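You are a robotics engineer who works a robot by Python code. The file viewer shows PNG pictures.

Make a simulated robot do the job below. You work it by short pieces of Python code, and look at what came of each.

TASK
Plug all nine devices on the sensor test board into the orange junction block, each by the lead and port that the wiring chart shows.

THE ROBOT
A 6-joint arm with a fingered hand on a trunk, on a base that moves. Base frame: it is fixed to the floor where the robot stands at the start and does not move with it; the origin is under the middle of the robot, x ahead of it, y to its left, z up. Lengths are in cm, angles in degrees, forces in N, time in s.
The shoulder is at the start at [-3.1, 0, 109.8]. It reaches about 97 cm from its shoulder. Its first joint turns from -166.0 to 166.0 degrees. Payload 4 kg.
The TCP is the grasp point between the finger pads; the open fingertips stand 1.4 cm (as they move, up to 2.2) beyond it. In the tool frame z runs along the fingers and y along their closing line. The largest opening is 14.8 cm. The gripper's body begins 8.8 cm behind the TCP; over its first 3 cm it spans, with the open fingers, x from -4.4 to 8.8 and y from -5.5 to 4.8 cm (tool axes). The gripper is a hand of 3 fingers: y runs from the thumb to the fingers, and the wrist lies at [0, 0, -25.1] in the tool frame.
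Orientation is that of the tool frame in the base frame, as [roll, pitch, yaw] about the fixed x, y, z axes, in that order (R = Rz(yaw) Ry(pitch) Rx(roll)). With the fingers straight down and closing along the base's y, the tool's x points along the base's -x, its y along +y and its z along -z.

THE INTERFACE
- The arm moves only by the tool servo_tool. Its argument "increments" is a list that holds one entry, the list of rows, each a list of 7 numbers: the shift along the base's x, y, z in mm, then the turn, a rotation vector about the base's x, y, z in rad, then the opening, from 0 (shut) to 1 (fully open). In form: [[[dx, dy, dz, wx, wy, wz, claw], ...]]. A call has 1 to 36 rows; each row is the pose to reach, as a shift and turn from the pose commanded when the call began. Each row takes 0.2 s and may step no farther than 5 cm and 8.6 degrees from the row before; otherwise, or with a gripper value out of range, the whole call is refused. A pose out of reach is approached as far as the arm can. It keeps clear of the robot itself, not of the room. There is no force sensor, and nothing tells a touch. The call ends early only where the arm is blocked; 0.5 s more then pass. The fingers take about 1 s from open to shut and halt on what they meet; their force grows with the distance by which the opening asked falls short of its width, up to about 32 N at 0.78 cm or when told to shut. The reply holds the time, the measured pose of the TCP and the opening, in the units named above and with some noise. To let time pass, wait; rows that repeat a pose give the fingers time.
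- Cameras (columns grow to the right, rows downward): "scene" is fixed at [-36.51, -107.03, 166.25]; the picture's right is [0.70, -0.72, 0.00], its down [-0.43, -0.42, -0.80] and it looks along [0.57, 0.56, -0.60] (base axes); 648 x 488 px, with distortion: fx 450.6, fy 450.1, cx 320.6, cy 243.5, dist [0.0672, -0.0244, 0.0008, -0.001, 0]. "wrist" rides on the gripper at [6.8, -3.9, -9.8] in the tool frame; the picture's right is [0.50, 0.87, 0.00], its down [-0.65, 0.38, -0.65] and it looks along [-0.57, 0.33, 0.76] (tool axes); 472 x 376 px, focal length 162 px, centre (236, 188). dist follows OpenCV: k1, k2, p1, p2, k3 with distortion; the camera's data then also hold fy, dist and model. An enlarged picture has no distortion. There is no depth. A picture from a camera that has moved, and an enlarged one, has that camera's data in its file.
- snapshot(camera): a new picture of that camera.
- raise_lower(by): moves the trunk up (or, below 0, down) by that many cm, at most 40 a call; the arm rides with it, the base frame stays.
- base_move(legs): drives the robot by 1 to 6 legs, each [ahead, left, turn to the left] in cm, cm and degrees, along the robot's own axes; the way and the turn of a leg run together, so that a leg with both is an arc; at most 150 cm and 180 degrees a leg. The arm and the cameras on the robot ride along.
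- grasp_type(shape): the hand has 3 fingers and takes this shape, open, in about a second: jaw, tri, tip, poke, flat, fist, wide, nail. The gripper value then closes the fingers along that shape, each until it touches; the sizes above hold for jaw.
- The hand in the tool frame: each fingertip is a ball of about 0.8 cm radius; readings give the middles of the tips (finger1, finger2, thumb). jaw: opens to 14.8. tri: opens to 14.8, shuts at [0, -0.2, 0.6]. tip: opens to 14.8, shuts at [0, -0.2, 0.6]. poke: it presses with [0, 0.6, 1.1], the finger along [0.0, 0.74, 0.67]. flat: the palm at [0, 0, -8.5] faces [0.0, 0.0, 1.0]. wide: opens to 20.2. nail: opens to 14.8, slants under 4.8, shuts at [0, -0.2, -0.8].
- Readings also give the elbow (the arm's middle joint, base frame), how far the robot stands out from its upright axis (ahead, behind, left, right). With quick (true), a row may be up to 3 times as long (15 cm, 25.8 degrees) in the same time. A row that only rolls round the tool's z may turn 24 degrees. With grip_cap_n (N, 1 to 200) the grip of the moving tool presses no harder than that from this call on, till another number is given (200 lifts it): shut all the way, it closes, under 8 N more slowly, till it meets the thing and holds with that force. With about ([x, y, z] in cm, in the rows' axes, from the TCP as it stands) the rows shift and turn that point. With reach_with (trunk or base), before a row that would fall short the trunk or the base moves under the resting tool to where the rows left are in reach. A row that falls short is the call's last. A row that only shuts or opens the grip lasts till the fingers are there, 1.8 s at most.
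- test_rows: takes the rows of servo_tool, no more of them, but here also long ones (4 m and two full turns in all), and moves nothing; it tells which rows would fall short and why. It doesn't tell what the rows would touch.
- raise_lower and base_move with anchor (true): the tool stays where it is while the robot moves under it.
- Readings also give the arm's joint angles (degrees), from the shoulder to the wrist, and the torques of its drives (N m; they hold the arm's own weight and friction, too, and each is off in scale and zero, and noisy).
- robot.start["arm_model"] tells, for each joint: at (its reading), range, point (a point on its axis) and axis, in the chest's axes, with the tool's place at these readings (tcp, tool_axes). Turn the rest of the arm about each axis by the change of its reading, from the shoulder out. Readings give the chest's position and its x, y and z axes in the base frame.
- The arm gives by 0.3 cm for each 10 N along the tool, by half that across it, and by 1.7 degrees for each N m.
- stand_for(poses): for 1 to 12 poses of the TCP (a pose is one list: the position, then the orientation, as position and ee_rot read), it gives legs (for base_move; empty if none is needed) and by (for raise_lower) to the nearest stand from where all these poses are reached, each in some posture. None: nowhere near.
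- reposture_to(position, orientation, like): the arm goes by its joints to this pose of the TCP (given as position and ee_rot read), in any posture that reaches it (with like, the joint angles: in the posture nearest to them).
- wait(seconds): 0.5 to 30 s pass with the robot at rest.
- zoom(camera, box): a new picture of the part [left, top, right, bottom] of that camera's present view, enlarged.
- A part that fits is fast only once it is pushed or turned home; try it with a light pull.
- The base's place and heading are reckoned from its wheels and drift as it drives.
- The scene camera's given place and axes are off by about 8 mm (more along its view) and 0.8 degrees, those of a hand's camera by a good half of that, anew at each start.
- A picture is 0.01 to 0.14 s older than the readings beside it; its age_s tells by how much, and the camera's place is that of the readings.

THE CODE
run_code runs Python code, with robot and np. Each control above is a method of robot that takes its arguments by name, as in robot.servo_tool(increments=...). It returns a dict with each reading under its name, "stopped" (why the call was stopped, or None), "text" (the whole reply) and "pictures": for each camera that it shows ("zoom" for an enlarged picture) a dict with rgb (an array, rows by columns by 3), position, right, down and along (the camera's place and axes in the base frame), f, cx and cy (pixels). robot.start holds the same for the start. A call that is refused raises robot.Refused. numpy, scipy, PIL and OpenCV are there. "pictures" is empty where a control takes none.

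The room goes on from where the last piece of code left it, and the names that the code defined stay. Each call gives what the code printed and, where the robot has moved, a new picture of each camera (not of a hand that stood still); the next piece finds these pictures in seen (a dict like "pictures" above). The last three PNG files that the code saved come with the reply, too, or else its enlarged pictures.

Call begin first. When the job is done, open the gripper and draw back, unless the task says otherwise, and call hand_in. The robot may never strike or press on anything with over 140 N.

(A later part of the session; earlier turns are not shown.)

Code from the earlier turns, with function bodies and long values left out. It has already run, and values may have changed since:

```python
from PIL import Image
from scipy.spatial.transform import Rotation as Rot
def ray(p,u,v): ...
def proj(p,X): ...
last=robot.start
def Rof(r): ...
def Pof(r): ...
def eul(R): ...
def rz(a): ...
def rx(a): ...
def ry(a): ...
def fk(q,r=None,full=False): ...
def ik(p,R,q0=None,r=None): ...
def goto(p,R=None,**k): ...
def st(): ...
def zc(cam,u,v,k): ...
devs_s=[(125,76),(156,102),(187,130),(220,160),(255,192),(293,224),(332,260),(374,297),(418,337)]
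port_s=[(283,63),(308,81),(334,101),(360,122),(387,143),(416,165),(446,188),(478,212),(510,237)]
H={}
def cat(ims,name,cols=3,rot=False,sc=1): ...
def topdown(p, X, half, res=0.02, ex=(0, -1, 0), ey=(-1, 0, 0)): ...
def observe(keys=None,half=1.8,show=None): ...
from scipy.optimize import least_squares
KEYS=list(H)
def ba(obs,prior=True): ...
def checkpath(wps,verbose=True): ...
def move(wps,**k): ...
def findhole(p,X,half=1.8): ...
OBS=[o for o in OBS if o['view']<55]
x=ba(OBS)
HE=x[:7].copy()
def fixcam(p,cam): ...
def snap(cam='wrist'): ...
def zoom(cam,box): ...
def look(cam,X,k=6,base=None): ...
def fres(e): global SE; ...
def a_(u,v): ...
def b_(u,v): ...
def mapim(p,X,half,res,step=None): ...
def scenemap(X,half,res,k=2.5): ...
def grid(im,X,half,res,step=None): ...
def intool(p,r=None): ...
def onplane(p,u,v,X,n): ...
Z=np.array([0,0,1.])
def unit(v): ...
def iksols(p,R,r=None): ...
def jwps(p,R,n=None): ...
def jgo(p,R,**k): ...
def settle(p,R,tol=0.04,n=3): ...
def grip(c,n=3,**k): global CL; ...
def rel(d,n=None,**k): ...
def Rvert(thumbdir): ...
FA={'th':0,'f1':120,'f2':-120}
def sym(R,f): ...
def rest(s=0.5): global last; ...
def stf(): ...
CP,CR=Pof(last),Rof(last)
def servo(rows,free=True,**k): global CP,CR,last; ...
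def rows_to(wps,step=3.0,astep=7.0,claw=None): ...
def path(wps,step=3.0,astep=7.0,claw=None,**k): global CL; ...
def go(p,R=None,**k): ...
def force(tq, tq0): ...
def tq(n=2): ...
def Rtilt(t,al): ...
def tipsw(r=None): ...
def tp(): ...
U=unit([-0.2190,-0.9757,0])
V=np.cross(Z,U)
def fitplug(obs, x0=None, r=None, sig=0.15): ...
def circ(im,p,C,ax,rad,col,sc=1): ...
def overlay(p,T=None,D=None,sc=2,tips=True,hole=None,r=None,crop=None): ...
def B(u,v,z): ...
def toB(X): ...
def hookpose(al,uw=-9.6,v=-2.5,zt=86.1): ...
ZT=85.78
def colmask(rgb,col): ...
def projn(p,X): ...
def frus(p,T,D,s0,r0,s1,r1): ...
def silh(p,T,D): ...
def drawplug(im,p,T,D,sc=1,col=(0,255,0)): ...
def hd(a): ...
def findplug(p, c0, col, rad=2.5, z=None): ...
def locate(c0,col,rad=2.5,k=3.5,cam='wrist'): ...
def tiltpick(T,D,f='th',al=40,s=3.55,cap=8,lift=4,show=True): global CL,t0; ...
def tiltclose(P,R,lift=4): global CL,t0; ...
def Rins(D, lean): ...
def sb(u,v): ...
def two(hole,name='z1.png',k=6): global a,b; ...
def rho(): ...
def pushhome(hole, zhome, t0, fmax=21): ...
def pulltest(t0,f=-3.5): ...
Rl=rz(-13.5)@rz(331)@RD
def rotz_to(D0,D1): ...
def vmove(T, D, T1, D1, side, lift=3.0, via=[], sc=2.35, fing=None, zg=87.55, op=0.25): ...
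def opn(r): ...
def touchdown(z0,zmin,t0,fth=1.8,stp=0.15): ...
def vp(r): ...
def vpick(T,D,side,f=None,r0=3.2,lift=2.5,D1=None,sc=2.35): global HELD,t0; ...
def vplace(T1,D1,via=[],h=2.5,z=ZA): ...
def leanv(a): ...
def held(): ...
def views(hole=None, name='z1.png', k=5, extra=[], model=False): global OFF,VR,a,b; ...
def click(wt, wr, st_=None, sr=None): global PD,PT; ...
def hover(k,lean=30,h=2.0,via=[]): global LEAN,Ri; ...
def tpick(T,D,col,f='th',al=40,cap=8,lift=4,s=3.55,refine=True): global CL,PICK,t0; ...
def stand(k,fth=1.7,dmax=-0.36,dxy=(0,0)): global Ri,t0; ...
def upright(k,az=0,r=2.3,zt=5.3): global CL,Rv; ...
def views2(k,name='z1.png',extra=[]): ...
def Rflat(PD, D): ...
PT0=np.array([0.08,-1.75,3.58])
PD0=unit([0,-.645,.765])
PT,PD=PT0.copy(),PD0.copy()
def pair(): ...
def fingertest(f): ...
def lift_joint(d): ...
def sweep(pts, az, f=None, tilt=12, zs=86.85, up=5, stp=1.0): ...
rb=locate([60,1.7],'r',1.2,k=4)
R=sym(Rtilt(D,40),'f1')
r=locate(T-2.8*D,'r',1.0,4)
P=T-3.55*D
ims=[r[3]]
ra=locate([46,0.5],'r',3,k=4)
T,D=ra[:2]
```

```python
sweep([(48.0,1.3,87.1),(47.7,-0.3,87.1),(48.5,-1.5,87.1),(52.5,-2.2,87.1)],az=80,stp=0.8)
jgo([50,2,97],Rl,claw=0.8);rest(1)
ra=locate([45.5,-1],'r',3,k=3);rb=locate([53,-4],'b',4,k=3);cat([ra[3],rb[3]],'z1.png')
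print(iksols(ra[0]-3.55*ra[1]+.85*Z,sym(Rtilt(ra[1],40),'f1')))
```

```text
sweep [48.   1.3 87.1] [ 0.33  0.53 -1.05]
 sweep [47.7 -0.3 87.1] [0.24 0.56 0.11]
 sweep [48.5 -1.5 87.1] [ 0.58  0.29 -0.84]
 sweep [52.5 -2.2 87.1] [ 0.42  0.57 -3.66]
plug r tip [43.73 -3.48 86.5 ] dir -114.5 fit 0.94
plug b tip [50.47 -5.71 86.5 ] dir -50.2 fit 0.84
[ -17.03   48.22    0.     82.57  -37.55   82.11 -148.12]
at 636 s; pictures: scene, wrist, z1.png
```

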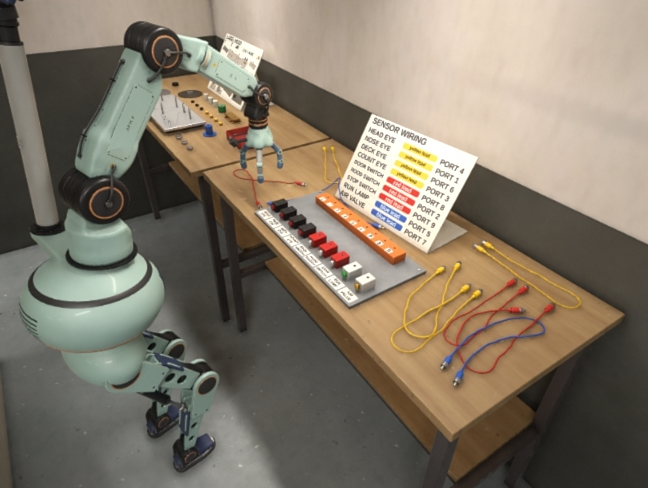

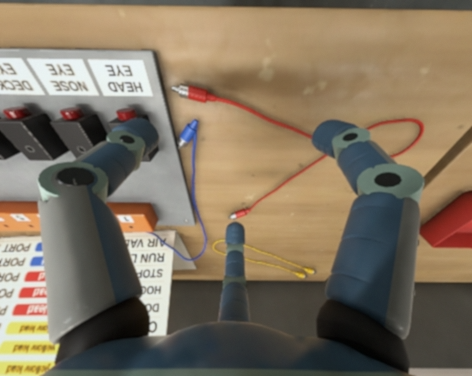

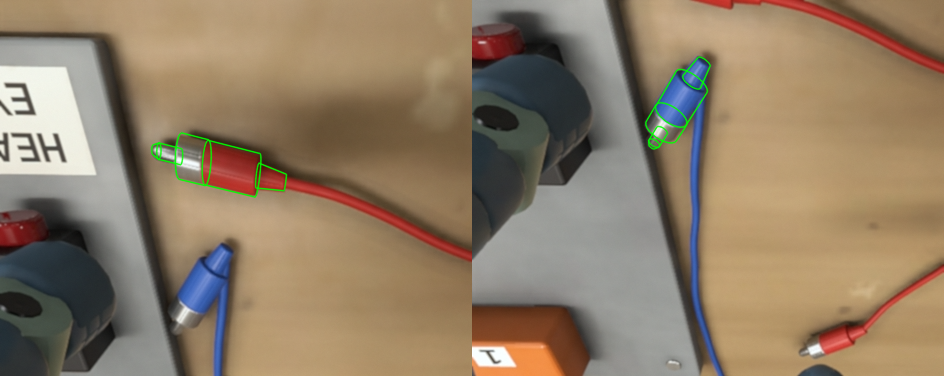

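```python
ok=tpick(ra[0],ra[1],'r',f='f1',cap=10)
def nominal(f):
    global PT,PD
    Q=rz(FA[f]);PT,PD=Q@PT0,Q@PD0
nominal('f1')
if ok:
    LEAN=-45;Ri=Rins(PD,leanv(LEAN));X=np.array([46,8,ZT]);Pi=X+2.5*Z-Ri@PT
    for l_ in (-60,-45,30,45,60): print(l_,iksols(Pi,Rins(PD,leanv(l_))),iksols(H['d6']+3*Z,Rins(PD,leanv(l_))),iksols(H['p2']+3*Z,Rins(PD,leanv(l_))))
    views(extra=[PICK['im']],model=True)
```

```text
plug r tip [43.8  -3.74 86.5 ] dir -114.7 fit 0.47
tpick z 87.65 F 8.5 11.4 [0.77 1.22 1.32] [0.89 1.38 1.44] w 1.55
-60 [-29.31  30.69   0.   104.82 -52.29  60.33  18.73] [ 28.75  25.45   0.   113.68 -83.18  23.2    1.61] [  6.91  38.86   0.    83.8  -54.71  44.63 -14.84]
-45 [-29.7   26.52   0.   113.71 -63.46  51.53  17.11] [  33.27   23.48    0.    118.5  -117.3    13.24   20.33] [  9.26  34.51   0.    92.91 -63.7   31.13 -18.38]
30 [ -6.84  14.54   0.   137.26 163.11  21.04  67.01] [ 55.31  33.93   0.   101.71  68.43  49.42 116.45] [ 30.18  35.27   0.    93.58  71.18  34.14 135.42]
45 [ -0.12  15.73   0.   134.51 124.66  24.68  86.99] [ 56.08  38.76   0.    91.94  58.22  60.11 113.97] [ 32.6   39.75   0.    84.7   61.78  46.97 132.1 ]
60 [  4.91  18.14   0.   129.3   96.32  31.51  98.44] [ 55.69  44.05   0.    80.91  49.74  70.91 110.51] [ 33.8   45.45   0.    73.14  53.85  60.09 128.53]
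at 650 s; pictures: scene, wrist, z1.png
```

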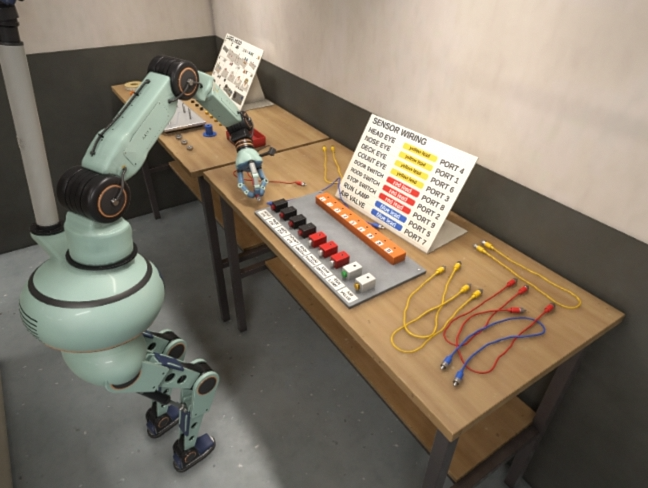

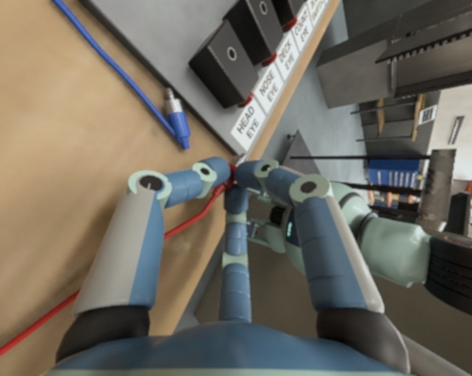

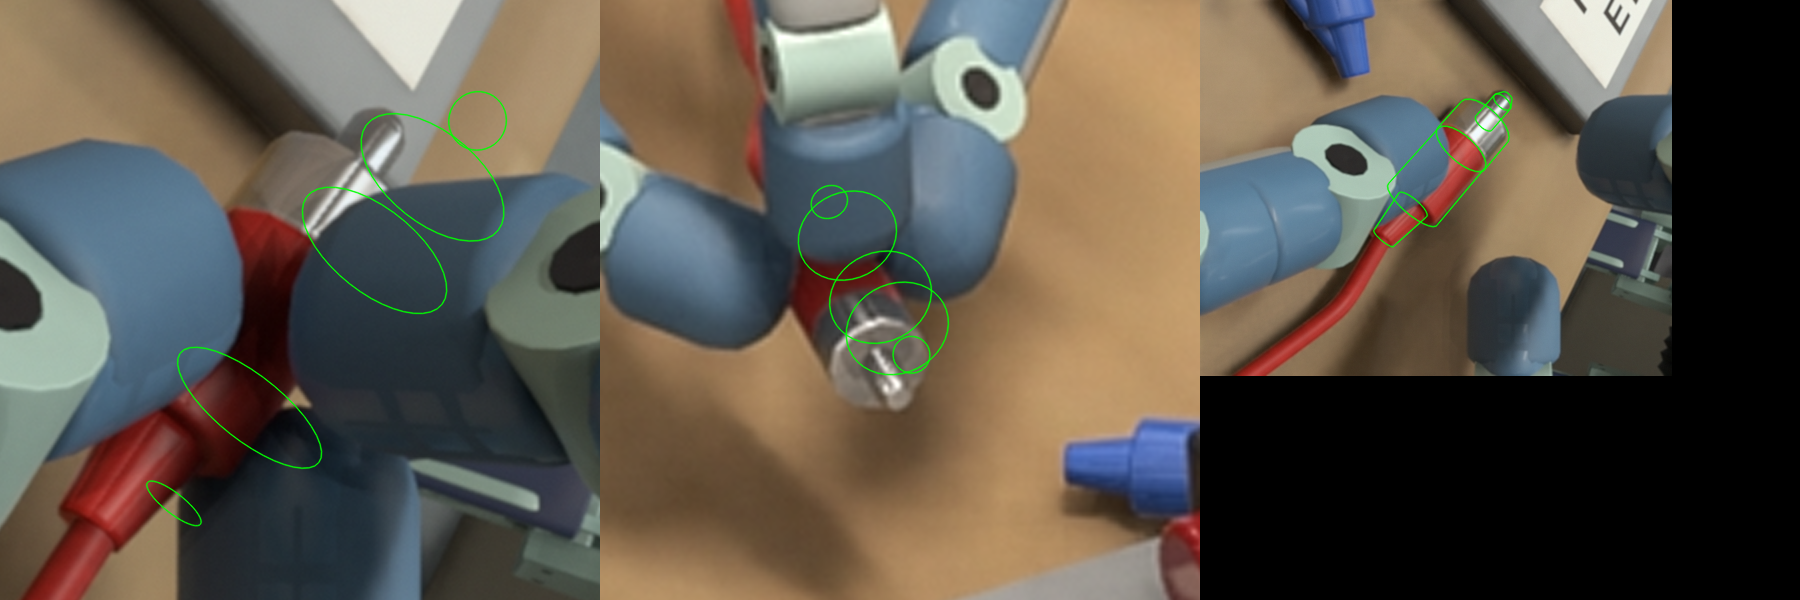

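```python
def fitplug(obs,x0=None,r=None,sig=0.15):
    r=r or last
    pics={id(o[0]):intool(o[0],r) for o in obs};Q=rz(FA[PICK['f']])
    def dirv(x): return Q@unit([x[3],x[4],1])
    def res(x):
        e=[]
        for p,s,u,v in obs:
            q=pics[id(p)];X=Q@x[:3]-s*dirv(x)
            if p['cam']=='scene': X=X+x[5]*q['right']+x[6]*q['down']
            o,d=ray(q,u,v);w=X-o;w=w-(w@d)*d
            e+=list(w/(0.015 if p['cam']=='wrist' else 0.04))
        d=Q.T@dirv(x)
        return np.r_[e,x[5:7]/sig,(x[0]-3*d[0])/0.25,d[0]/0.12]
    s=least_squares(res,[0,-1,3,0,-.5,0,0]);x=s.x;d=Q.T@dirv(x);n=unit(np.array([0,0,1.])-d[2]*d)
    print('tip',x[:3],'axis',d,'alpha %.1f'%np.degrees(np.arccos(d[2])),'ahead %.2f seat %.2f'%(x[:3]@d,x[:3]@n),'off',x[5:],'cost %.1f'%s.cost)
    return Q@x[:3],Q@d
click((374,138),(92,525),(893,392))
Ri=Rins(PD,leanv(-45));X=np.array([47,9,ZT]);Pi=X-Ri@PT
jgo(Pi+5*Z,Ri,astep=6,step=2);go(Pi+0.6*Z,Ri,step=1);rest();t0=tq(3);print(rho());ims=[]
for i in range(9):
    rel([0,0,-0.2],free=False);F=force(tq(2),t0);print('%.2f'%(CP-Pi)[2],'%.2f'%(Pof(last)-Pi)[2],F,rho());ims.append(zc('wrist',236,176,5))
    if F[2]>7 or not held(): break
cat(ims,'z1.png',cols=5,sc=0.6)
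```

```text
tip [-0.05 -0.8   3.89] axis [-0.03 -0.61  0.79] alpha 38.0 ahead 3.56 seat 1.76 off [-0.31 -0.06] cost 2.5
[0.79 1.41 1.21]
0.38 0.25 [ 0.53 -0.41 -0.86] [0.79 1.41 1.21]
0.18 0.16 [-0.14  0.11  0.34] [0.79 1.41 1.21]
-0.02 0.09 [ 0.2  -0.08 -0.19] [0.79 1.28 1.28]
-0.22 -0.22 [ 0.17 -0.16  0.23] [1.23 1.15 1.25]
-0.42 -0.33 [ 0.03 -0.02  0.08] [1.23 1.15 1.25]
-0.62 -0.47 [ 0.09 -0.1   0.15] [1.23 1.15 1.25]
-0.82 -0.80 [ 0.23 -0.29 -0.18] [1.23 1.15 1.25]
-1.02 -1.01 [ 0.43 -0.49 -0.75] [1.23 1.15 1.25]
-1.22 -1.42 [ 0.03 -0.24 -0.16] [1.23 1.15 1.25]
at 671 s; pictures: scene, wrist, z1.png
```

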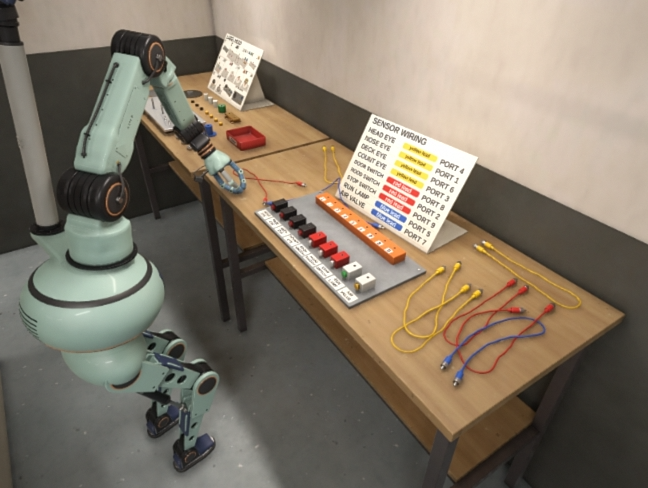

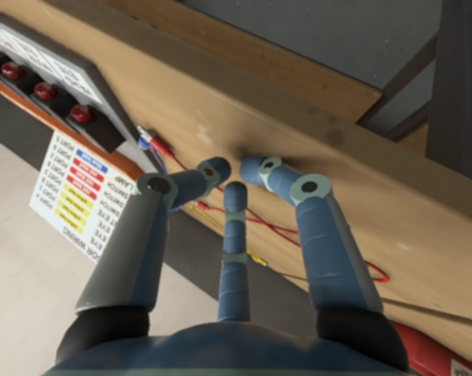

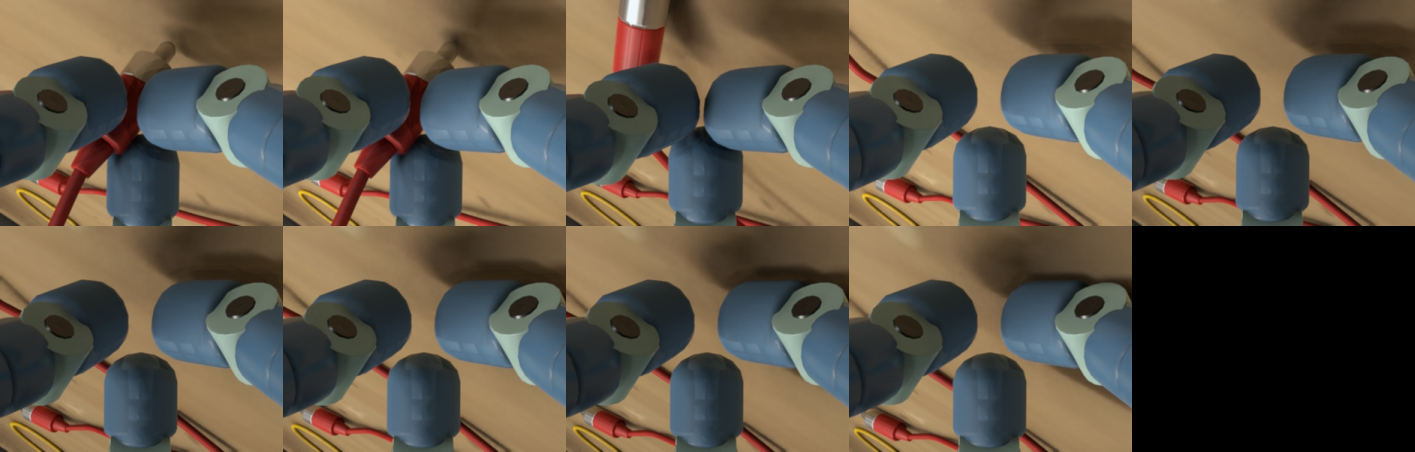

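```python
go(CP+6*Z);
Pv=np.array([12,-58,128.]);S=snap('scene');vd=unit(Pv-S['position']);rt=unit(np.cross(vd,Z));dn=np.cross(vd,rt)
Rs=np.array([np.cross(rt,dn),rt,dn]).T
print(iksols(Pv,Rs),iksols(Pv,sym(Rs,'f1')),iksols(Pv,sym(Rs,'f2')))
f=[f for f in FA if iksols(Pv,sym(Rs,f)) is not None][0];Rs=sym(Rs,f)
jgo([35,-5,112],Rl);jgo([24,-40,122],Rl);jgo(Pv,Rs);ims=[]
for sh,c_ in [('jaw',0.25),('jaw',0.08),('nail',0.25),('nail',0.08)]:
    if last['shape']!=sh: last=robot.grasp_type(shape=sh)
    grip(c_,n=3);rest();b=look('scene',Pv-1*dn);im=overlay(b,sc=2,crop=(Pv-1*dn,400));ims.append(im[100:650]);print(sh,c_,last['fingertips'])
cat(ims,'z1.png',cols=2,sc=0.9);print(b['f']/np.linalg.norm(Pv-S['position'])*1.8,'px/cm')
```

```text
[ 70.63  24.74   0.    53.47 -18.17  85.84 -25.87] [  70.62   24.77    0.     53.42  -18.17   85.87 -145.88] [ 70.62  24.75   0.    53.45 -18.17  85.86  94.13]
jaw 0.25 [[2.38, 1.36, 0.55], [-2.26, 1.35, 0.59], [0.03, -2.64, 0.6]]
jaw 0.08 [[1.18, 0.68, 0.58], [-1.23, 0.71, 0.63], [0.06, -1.39, 0.62]]
nail 0.25 [[2.23, 1.25, -0.83], [-2.27, 1.37, -0.79], [0.01, -2.66, -0.81]]
nail 0.08 [[1.17, 0.76, -0.71], [-1.2, 0.69, -0.87], [-0.02, -1.43, -0.74]]
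62.51014857830112 px/cm
at 692 s; pictures: scene, wrist, z1.png
```

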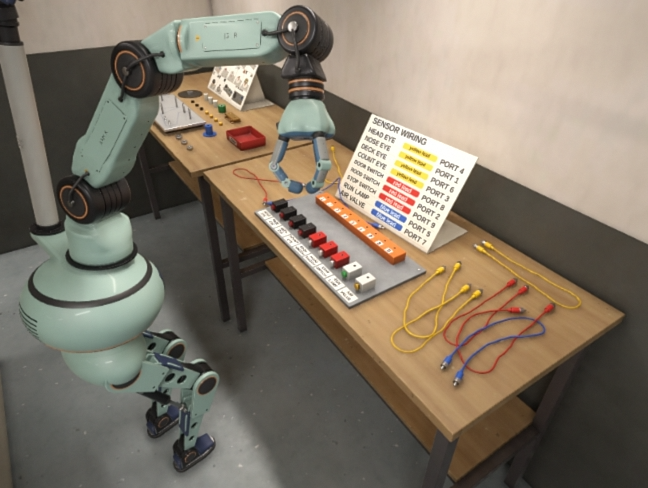

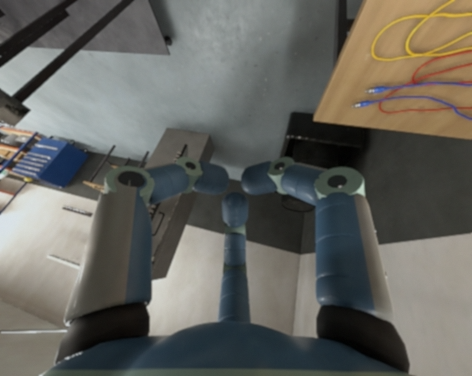

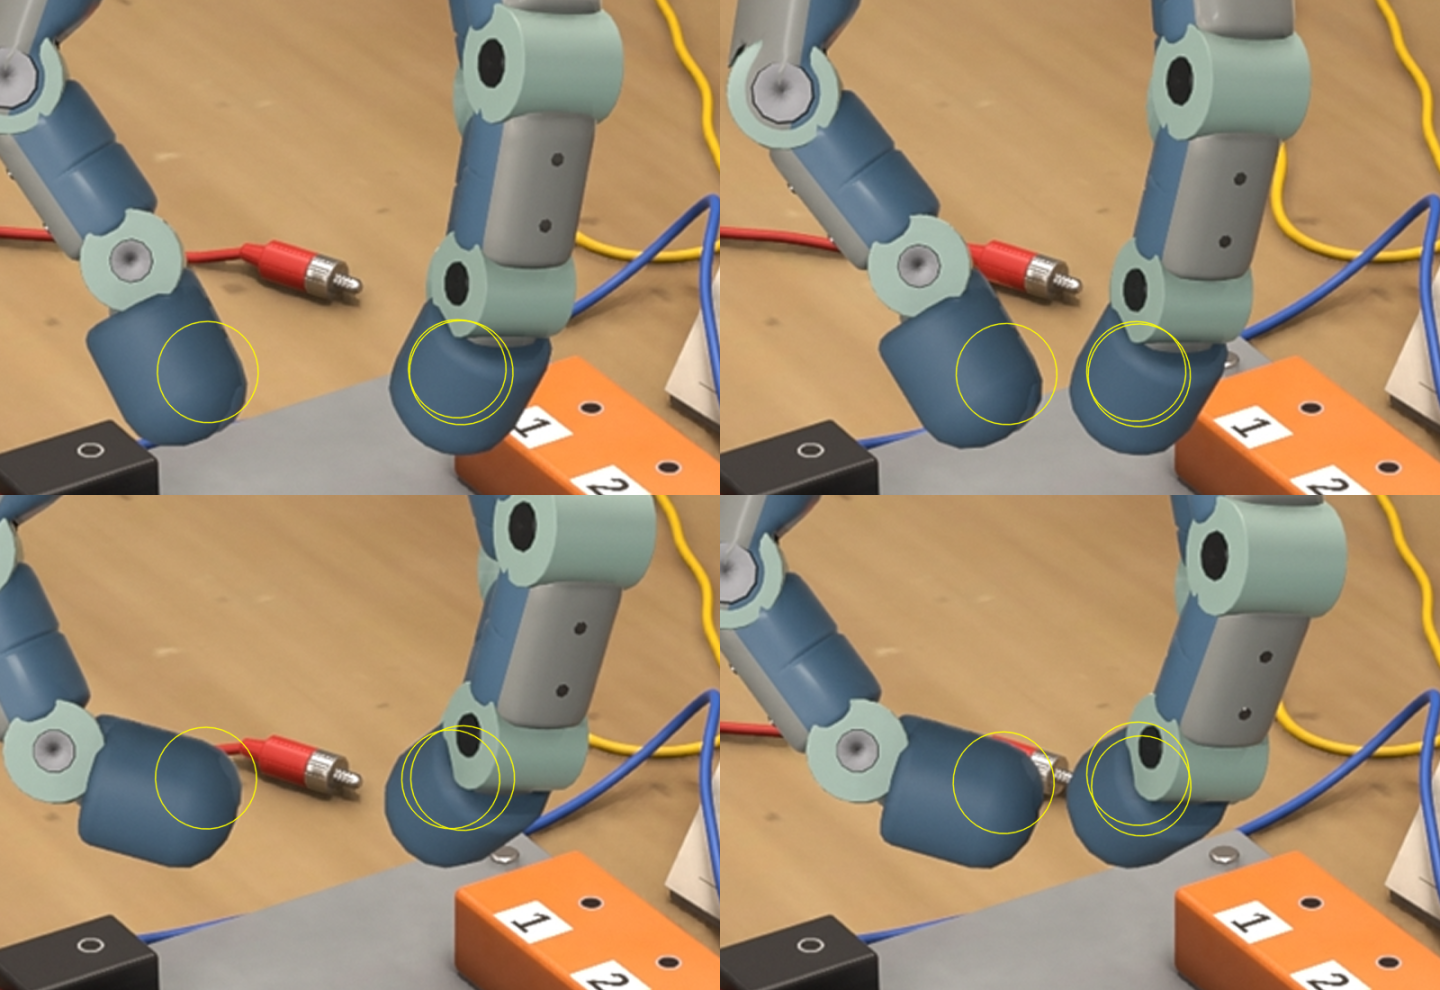

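```python
last=robot.grasp_type(shape='jaw');CL=1.0
jgo([30,-42,115],Rl,claw=1.0)
def observe(keys=None,half=1.0):
    r=rest();w=snap();out=[]
    for k in (keys or KEYS):
        if (H[k]-w['position'])@w['along']<2 or np.linalg.norm(H[k]-w['position'])>34: continue
        u,v=proj(w,H[k])
        if not(10<u<462 and 10<v<320): continue
        zz=zc('wrist',u,v,5);X,s,im=findhole(zz,H[k],half);o,d=ray(zz,*proj(zz,X))
        Rc=np.array([zz['right'],zz['down'],zz['along']]).T
        if s>1.0: out.append(dict(k=k,s=s,X=X,o=zz['raw'][0],Rc=zz['raw'][1],dc=Rc.T@d,P=Pof(r),R=Rof(r),view=r['clock']))
    return out
def Rlean(tilt,az): a=np.radians(tilt);return Rins(np.array([0,-np.sin(a),np.cos(a)]),leanv(az))
for p,tl,az,f in [(B(18,-10,99),48,30,'th'),(B(20,-12,100),48,45,'th'),(B(16,-8,99),45,70,'th'),(B(16,-9,100),45,-60,'f1'),(B(12,-8,99),48,-75,'f1'),(B(18,-10,101),48,-45,'f1'),(B(20,-12,99),0,0,'th'),(B(14,-10,99),0,20,'th')]:
    R=sym(Rlean(tl,az),f)
    if iksols(p,R) is None: print('skip',tl,az);continue
    try:
        jgo(np.r_[CP[:2],max(CP[2],104)]-2*V,CR);jgo(p+5*Z-2*V,R);go(p,R)
    except AssertionError as e: print(e);continue
    o=observe();OBS+=o;print(tl,az,len(o))
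x=ba(OBS)
print([x[7+3*i:10+3*i]-H[k] for i,k in enumerate(KEYS)][::4])
```

```text
48 30 11
48 45 11
45 70 12
45 -60 13
48 -75 12
48 -45 10
code16:3: RuntimeWarning: invalid value encountered in divide
  def unit(v): v=np.array(v,float);return v/np.linalg.norm(v)
numpy/linalg/_linalg.py:2431: RuntimeWarning: invalid value encountered in det
  r = _umath_linalg.det(a, signature=signature)
Traceback (most recent call last):
  File "code79", line 17, in <module>
    if iksols(p,R) is None: print('skip',tl,az);continue
       ~~~~~~^^^^^
  File "code16", line 8, in iksols
    q,e=ik(np.array(p,float),R,[j1,20,0,90,q5,q6,q7],r)
        ~~^^^^^^^^^^^^^^^^^^^^^^^^^^^^^^^^^^^^^^^^^^^^^
  File "code5", line 27, in ik
    e=np.r_[p-pp,30*Rot.from_matrix(R@RR.T).as_rotvec()]
                    ~~~~~~~~~~~~~~~^^^^^^^^
numpy.linalg.LinAlgError: SVD did not converge
at 720 s; pictures: scene, wrist, 1453_zoom.png, 1454_zoom.png, 1455_zoom.png
```

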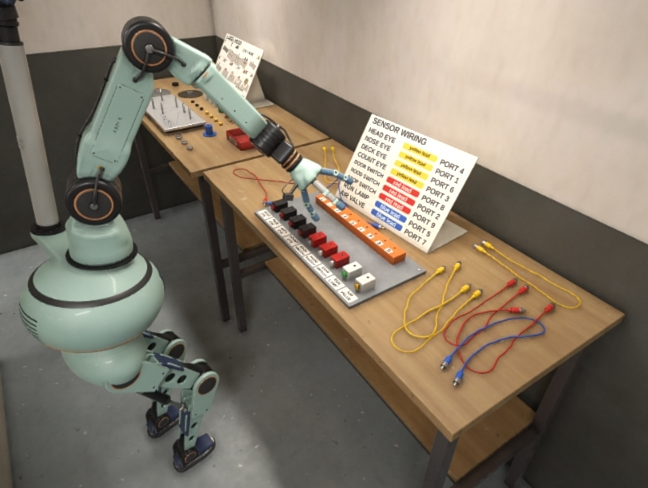

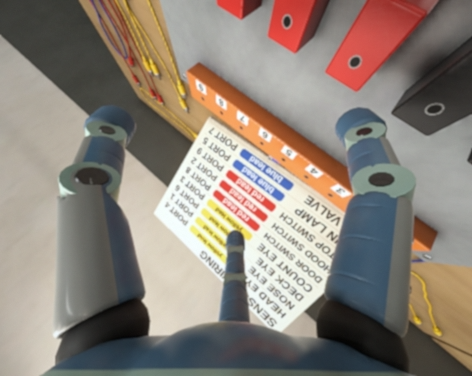

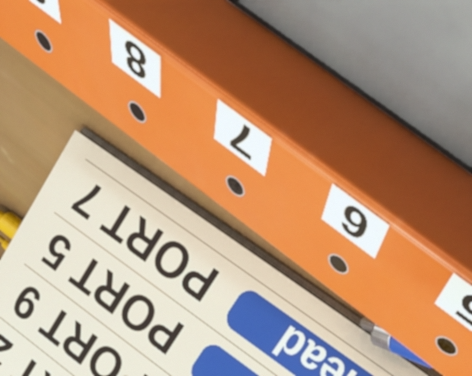

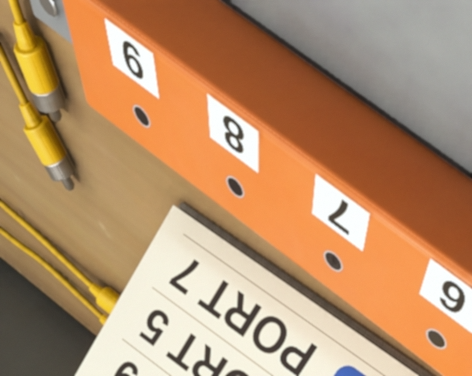

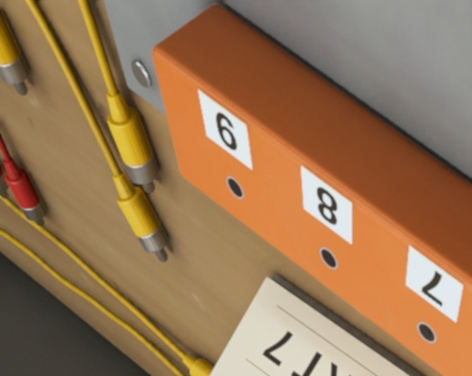

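```python
def ba2(obs):
    obs=[o for o in obs if o['s']>0.85];vs=sorted(set(o['view'] for o in obs))
    ki=np.array([KEYS.index(o['k']) for o in obs]);vi=np.array([vs.index(o['view']) for o in obs]);O=np.array([o['o'] for o in obs]);RC=np.array([o['Rc'] for o in obs]);DC=np.array([o['dc'] for o in obs]);PP=np.array([o['P'] for o in obs])
    def holes(x):
        u=hd(x[6]);return np.array([np.r_[x[7:9] if k[0]=='d' else x[9:11],x[11]+(x[14] if k[0]=='d' else 0)]+u*(int(k[1])-1)*(x[12] if k[0]=='d' else x[13]) for k in KEYS])
    def res(x):
        Rm=Rot.from_rotvec(x[:3]).as_matrix();X=holes(x)[ki];e=x[15:].reshape(-1,6)[vi]
        d=np.einsum('nij,nj->ni',RC,DC@Rm.T);o=O+RC@x[3:6]
        o=o+e[:,:3]+np.cross(e[:,3:],o-PP);d=d+np.cross(e[:,3:],d);v=X-o
        E=x[15:].reshape(-1,6)
        return np.r_[(v-(v*d).sum(1)[:,None]*d).ravel()/0.025,E[:,:3].ravel()/0.07,E[:,3:].ravel()/0.003]
    x0=np.r_[HE[:6],np.arctan2(U[1],U[0]),H['d1'][:2],H['p1'][:2],89.95,5.7,4.2,0,np.zeros(6*len(vs))]
    s=least_squares(res,x0,loss='soft_l1');C=np.linalg.inv(s.jac.T@s.jac)
    print('rot',np.degrees(s.x[:3]),'t',s.x[3:6],'sd',np.sqrt(np.diag(C))[[3,4,5,11]],'board',s.x[6:15],'rms',np.sqrt(np.mean(s.fun**2)))
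    return s.x,holes(s.x)
x,hh=ba2(OBS);print(hh[:2]-[H['d1'],H['p1']],hh[-2:]-[H['d9'],H['p9']])
im=np.zeros((8,8,3),np.uint8);cat([im],'z1.png')
```

```text
rot [ 0.02 -0.04 -0.37] t [ 0.06 -0.13  0.29] sd [0.03 0.04 0.05 0.05] board [ -1.8   48.27  -9.22  60.88 -18.24  90.01   5.7    4.2    0.  ] rms 0.2678469072987813
[[ 0.09  0.01  0.06]
 [ 0.07 -0.04  0.06]] [[-0.09  0.02  0.06]
 [-0.05 -0.05  0.06]]
at 720 s; pictures: z1.png
```

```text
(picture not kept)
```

```python
HE=np.r_[x[:6],0]
for i,k in enumerate(KEYS): H[k]=hh[i].copy()
U=hd(x[6]);V=np.cross(Z,U);H0={k:v.copy() for k,v in H.items()}
so=[(H['d%d'%(i+1)],devs_s[i]) for i in range(9)]+[(H['p%d'%(i+1)],port_s[i]) for i in range(9)]
s=least_squares(fres,np.zeros(6));SE=s.x;print(np.degrees(SE[:3]),SE[3:],np.abs(fres(SE)).max())
ZT=85.86;ZA=86.56;ZB=87.03
jgo(CP+5*Z-3*V,CR);jgo([48,2,98],Rl,claw=0.8);rest(1)
ra=locate([45.5,0],'r',4,k=3);rb=locate([49,-4],'b',3,k=3);cat([ra[3],rb[3]],'z1.png')
```

```text
[ 0.64  0.73 -0.42] [-0.07 -0.97  0.71] 0.7136491867717041
plug r tip [46.15 -2.71 86.56] dir -137.0 fit 0.95
plug b tip [50.74 -5.94 86.56] dir -50.7 fit 0.83
at 725 s; pictures: scene, wrist, z1.png
```

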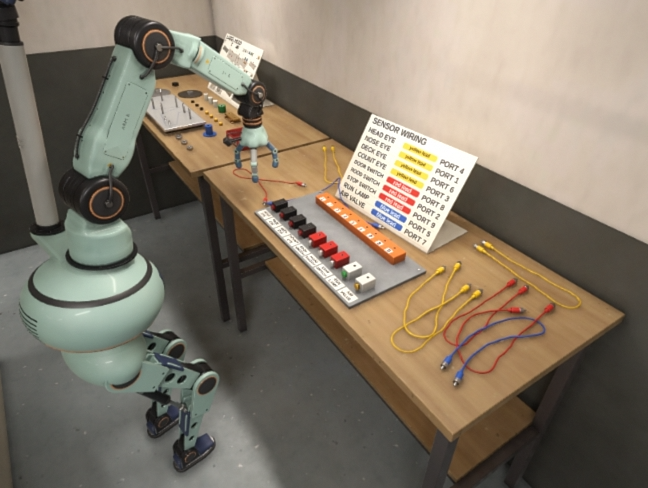

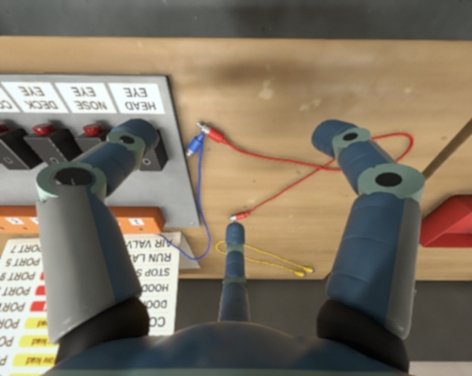

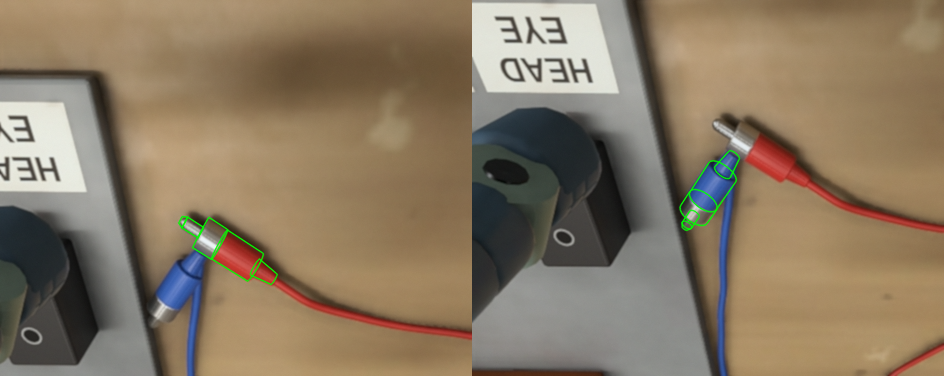

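```python
def shape(s):
    global last,CL
    if last['shape']!=s: last=robot.grasp_type(shape=s);CL=1.0
def held(): return last['grip_width']>0.5
PT0=np.array([0.05,-1.7,3.42]);
def presstest(X,lean,fmax=8):
    Ri=Rins(PD,leanv(lean));Pi=X-Ri@PT
    jgo(Pi+5*Z,Ri,astep=6,step=2);go(Pi+0.5*Z,Ri,step=1);rest();t0=tq(3);print(rho());ims=[]
    for i in range(10):
        rel([0,0,-0.15],free=False);F=force(tq(2),t0);print('%.2f'%(CP-Pi)[2],'%.2f'%(Pof(last)-Pi)[2],F,rho(),last['grip_width']);ims.append(zc('wrist',236,176,5))
        if F[2]>fmax or not held(): break
    cat(ims,'z1.png',cols=5,sc=0.6)
shape('tri');jgo([58,0,97],Rl,claw=0.8);rest()
ra=locate([64.8,0],'r',2,k=4)
ok=tpick(ra[0],ra[1],'r',f='th',cap=10,s=3.4);grip(0,n=2);nominal('th');print(rho(),last['grip_width'])
jgo([56,4,95],Rvert(U),astep=5);rest();print(rho(),last['grip_width'])
views(extra=[PICK['im']],model=True)
```

```text
plug r tip [65.71 -3.34 86.56] dir -77.5 fit 0.95
plug r tip [65.84 -3.38 86.56] dir -75.0 fit 0.64
tpick z 87.47 F 3.6 4.0 [1.31 1.29 0.84] [1.06 1.02 0.6 ] w 1.2
[1.06 1.03 0.6 ] 1.2
[1.06 1.05 0.6 ] 1.2
at 747 s; pictures: scene, wrist, z1.png
```

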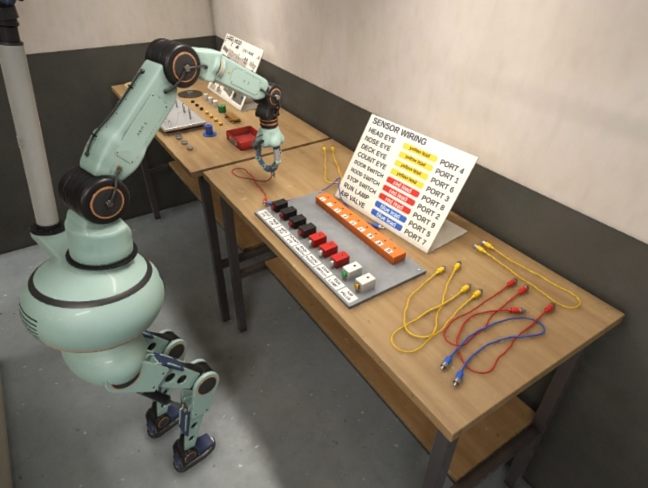

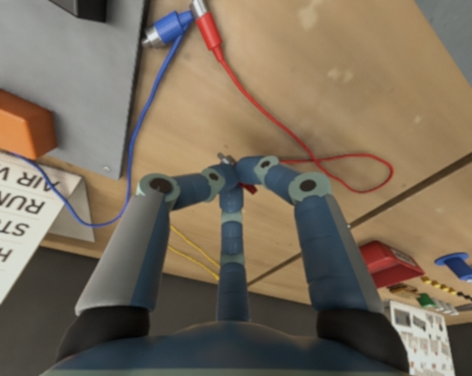

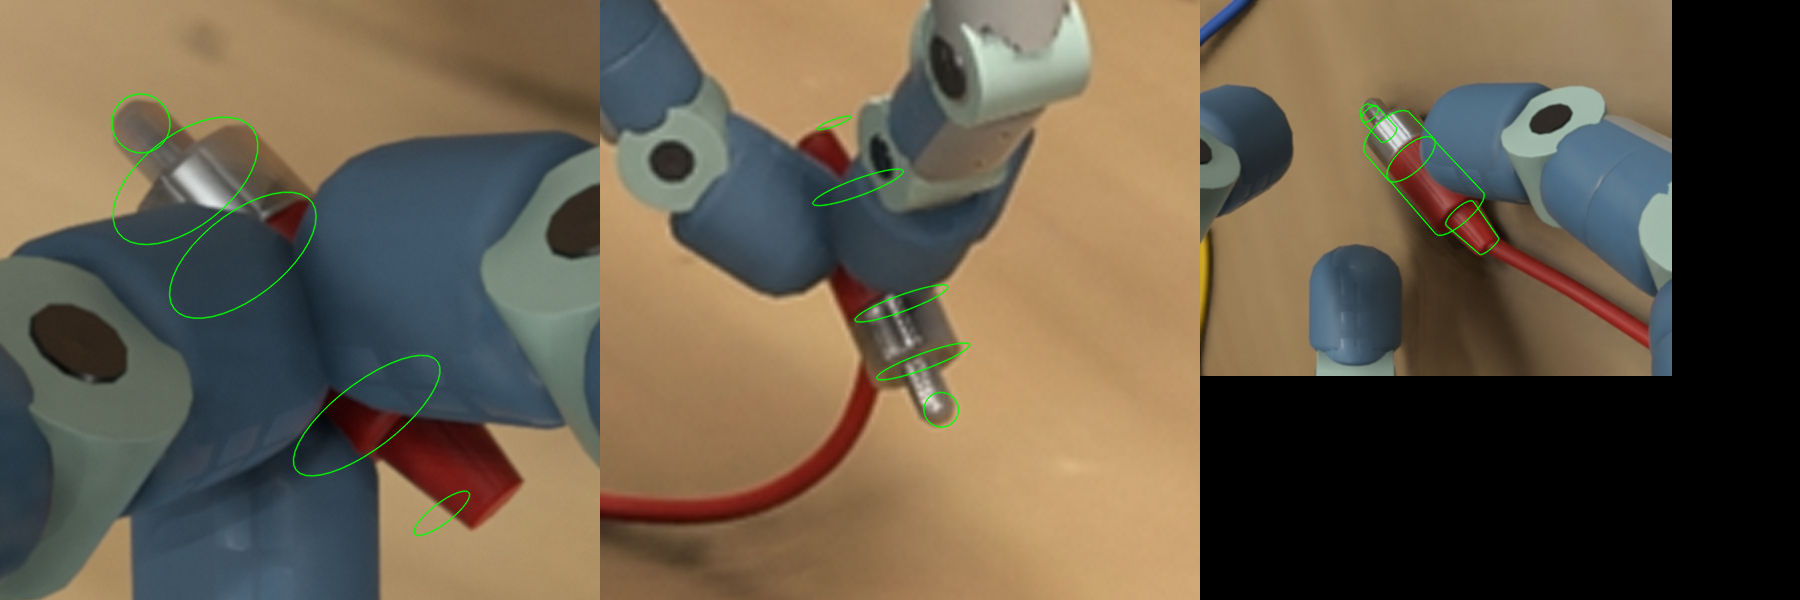

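```python
click((141,126),(497,505),(938,411),(815,140))
CORN={'L':(B(-9.4,-22.7,ZB),unit(U+V))}
C,Dc=CORN['L'];Rc=Rflat(PD,Dc);Pc=C+2.9*Dc+0.7*Z-Rc@PT
jgo(Pc+5*Z-2*Dc,Rc,astep=5,step=2);go(Pc+0.7*Z,Rc,step=1);rest();t0=tq(3);tp()
F=touchdown(Pc[2]+0.25,Pc[2]-0.4,t0,1.2,0.15);tp();ims=pair()
rel([0,0,-0.3],free=False);tp();ims+=pair()
rel([0,0,-0.3],free=False);tp();ims+=pair()
cat(ims[0::2]+ims[1::2],'z1.png',cols=3)
```

```text
tip [ 0.14 -1.75  3.19] axis [ 0.   -0.76  0.65] alpha 49.5 ahead 3.40 seat 1.29 off [0.02 0.17] cost 1.0
cl 0.000 cmdz 89.70 p [40.56, -3.66, 89.67] w 0.0 rho [0.71 0.76 0.65] tz [0.64 0.57 0.63] wz [88.95 88.95 89.61] F [-0.45  0.56  0.64]
cl 0.000 cmdz 88.62 p [40.62, -3.56, 88.74] w 0.0 rho [0.73 0.7  0.65] tz [0.63 0.69 0.63] wz [88.01 87.96 88.68] F [-0.13  0.58  0.14]
cl 0.000 cmdz 88.32 p [40.67, -3.46, 88.53] w 0.0 rho [0.73 0.68 0.66] tz [0.63 0.51 0.68] wz [87.8  87.92 88.44] F [0.47 0.4  1.56]
cl 0.000 cmdz 88.02 p [40.48, -3.38, 88.37] w 0.0 rho [0.73 0.62 0.71] tz [0.63 0.63 0.71] wz [87.64 87.78 88.29] F [0.66 2.43 8.23]
at 765 s; pictures: scene, wrist, z1.png
```

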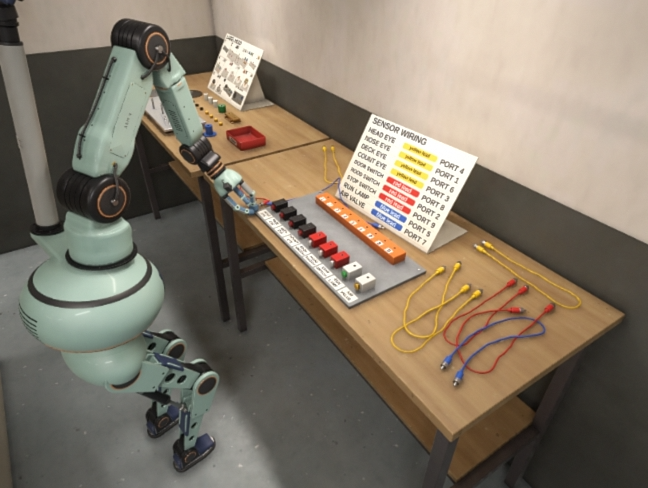

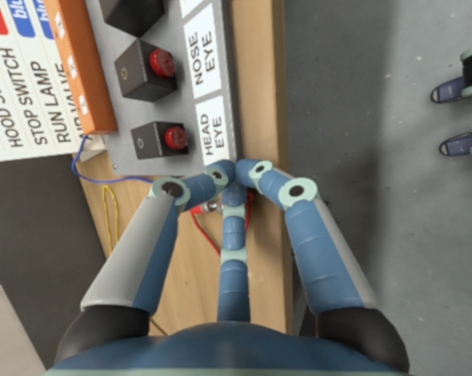

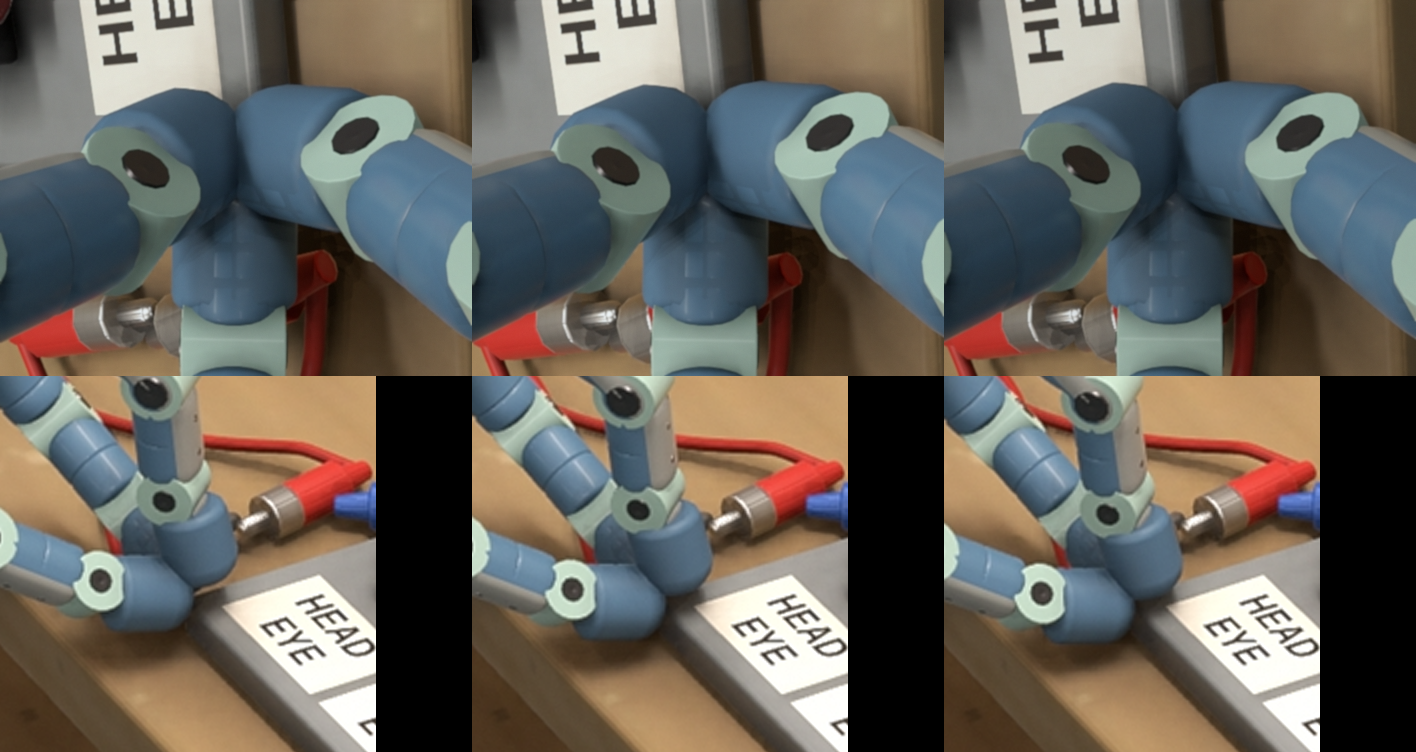

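```python
go(CP+6*Z,step=1.5);shape('jaw');jgo([47,4,100],Rl,claw=1.0);rest(1)
c=np.array([48,6,ZA]);w=look('wrist',c,1.6);cat([mapim(w,c,14,0.04)],'z1.png')
```

```text
at 772 s; pictures: scene, wrist, z1.png
```

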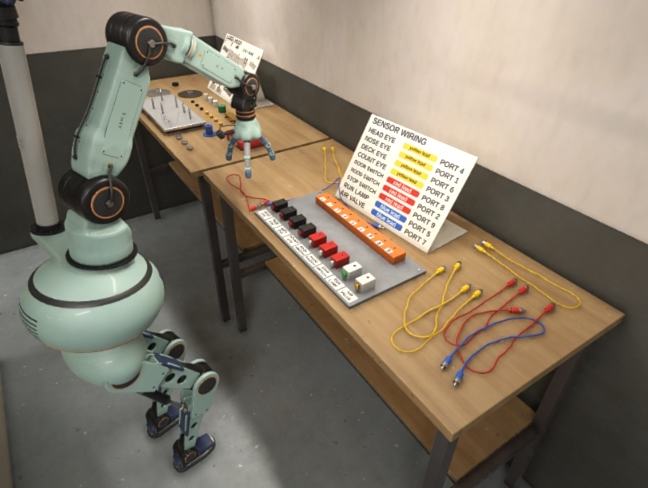

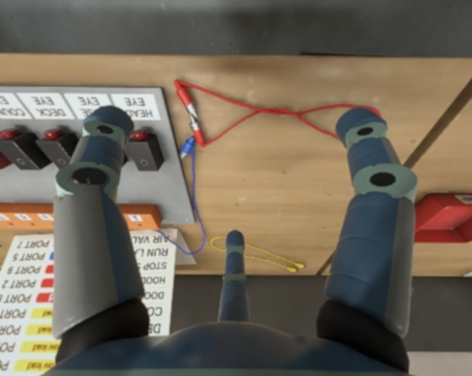

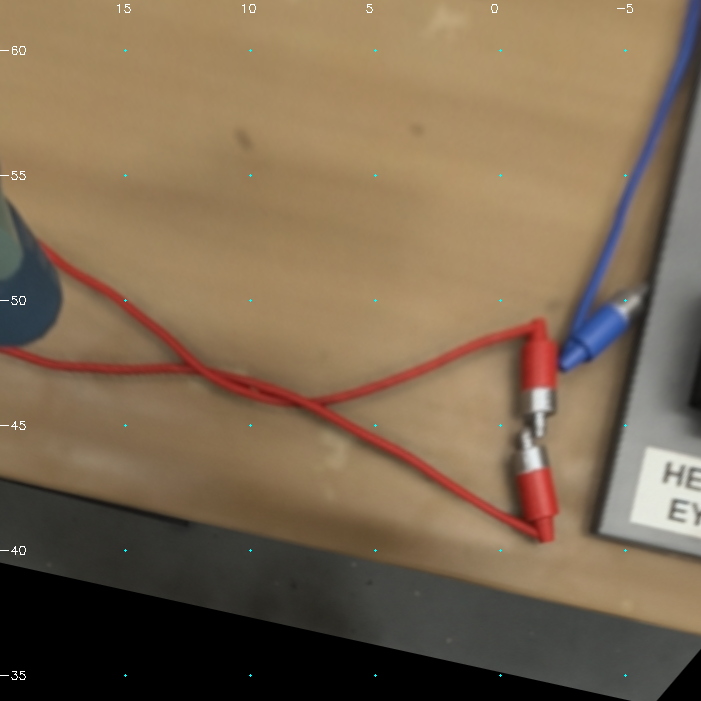

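```python
ra=locate([42,-1.5],'r',1.2,k=4)
if vpick(ra[0],ra[1],side=1,r0=2.3,lift=3,D1=hd(np.radians(-60))):
    vplace([62,3],hd(np.radians(-60)),via=[[50,3,93]])
jgo([55,6,100],Rl,claw=1.0);rest(1)
c=np.array([54,8,ZA]);w=look('wrist',c,1.5);cat([mapim(w,c,15,0.05)],'z1.png')
```

```text
plug r tip [44.97 -0.89 86.56] dir 11.5 fit 0.95
vpick f1 z 87.82 F 7.3 [1.93 1.06 1.59] [0.96 0.8  0.7 ] w 0.01
at 785 s; pictures: scene, wrist, z1.png
```

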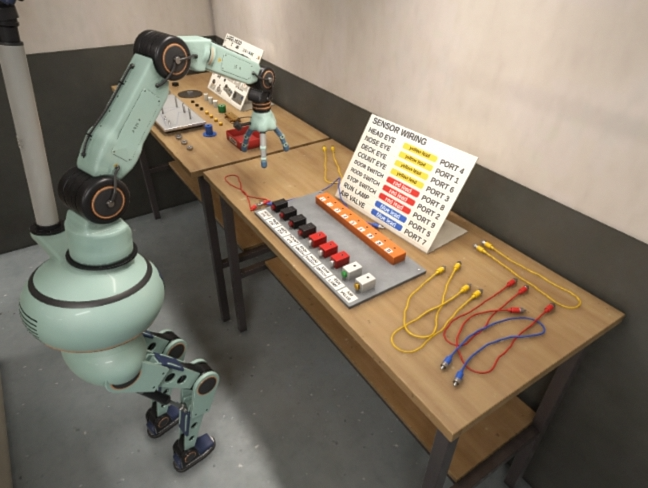

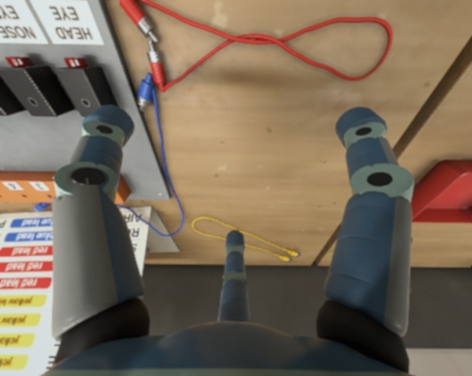

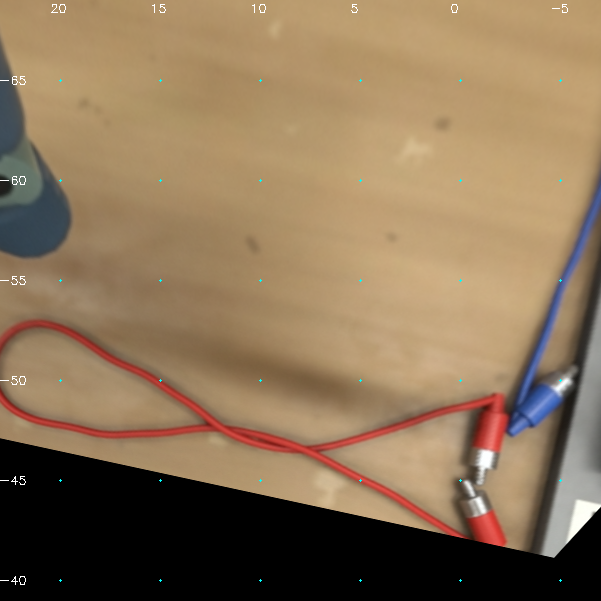

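```python
def bestR(P,R0,fs=None):
    best=None
    for ff in (fs or FA):
        q=iksols(P,sym(R0,ff))
        if q is None: continue
        c=abs(q[6])*0.5+0.5*abs(q[6]-last['joint angles'][6])
        if best is None or c<best[0]: best=(c,ff)
    assert best,'no ik'
    return sym(R0,best[1]),best[1]
shape('nail')
X=np.array([51.3,17,ZT]);Dc=unit([-3,-4,0]);R0=Rvert(np.cross(Z,Dc));R=R0;print(iksols(X,R))
X=np.array([52.8,20.5,ZT]);R0=Rvert(np.array([1.,0,0]));R,f=bestR(X,R0,['th','f1']);print(f)
P=X+0.3*R0[:,1]+0.4*Z
jgo(P+6*Z,R,claw=0.14,grip_cap_n=5);go(P+1.5*Z,R);rest();t0=tq(3);ims=[zc('wrist',236,190,3)]
F=touchdown(P[2]+0.6,P[2]-0.5,t0,2.5,0.15);tp();ims.append(zc('wrist',236,190,3))
grip(0,n=2);tp();ims.append(zc('wrist',236,190,3))
rel([0,0,3],n=4,free=False);tp();ims.append(zc('wrist',236,190,3));ims.append(overlay(look('scene',CP),sc=2,tips=False,crop=(CP,188)))
cat(ims,'z1.png',cols=3)
```

```text
[ -17.75   38.15    0.     88.3    -3.82   45.12 -122.88]
f1
cl 0.140 cmdz 85.96 p [52.42, 20.3, 86.11] w 2.08 rho [1.83 1.69 1.79] tz [-0.79 -0.78 -0.8 ] wz [86.9  86.89 86.91] F [-1.01 -1.16  4.87]
cl 0.000 cmdz 85.96 p [52.46, 20.37, 86.07] w 0.01 rho [0.96 0.71 0.62] tz [-0.68 -0.69 -0.75] wz [86.75 86.76 86.82] F [-0.39  0.3   4.7 ]
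cl 0.000 cmdz 88.96 p [52.54, 20.39, 88.94] w 0.01 rho [0.96 0.71 0.62] tz [-0.68 -0.69 -0.75] wz [89.62 89.63 89.69] F [-0.05  0.13  0.94]
at 806 s; pictures: scene, wrist, z1.png
```

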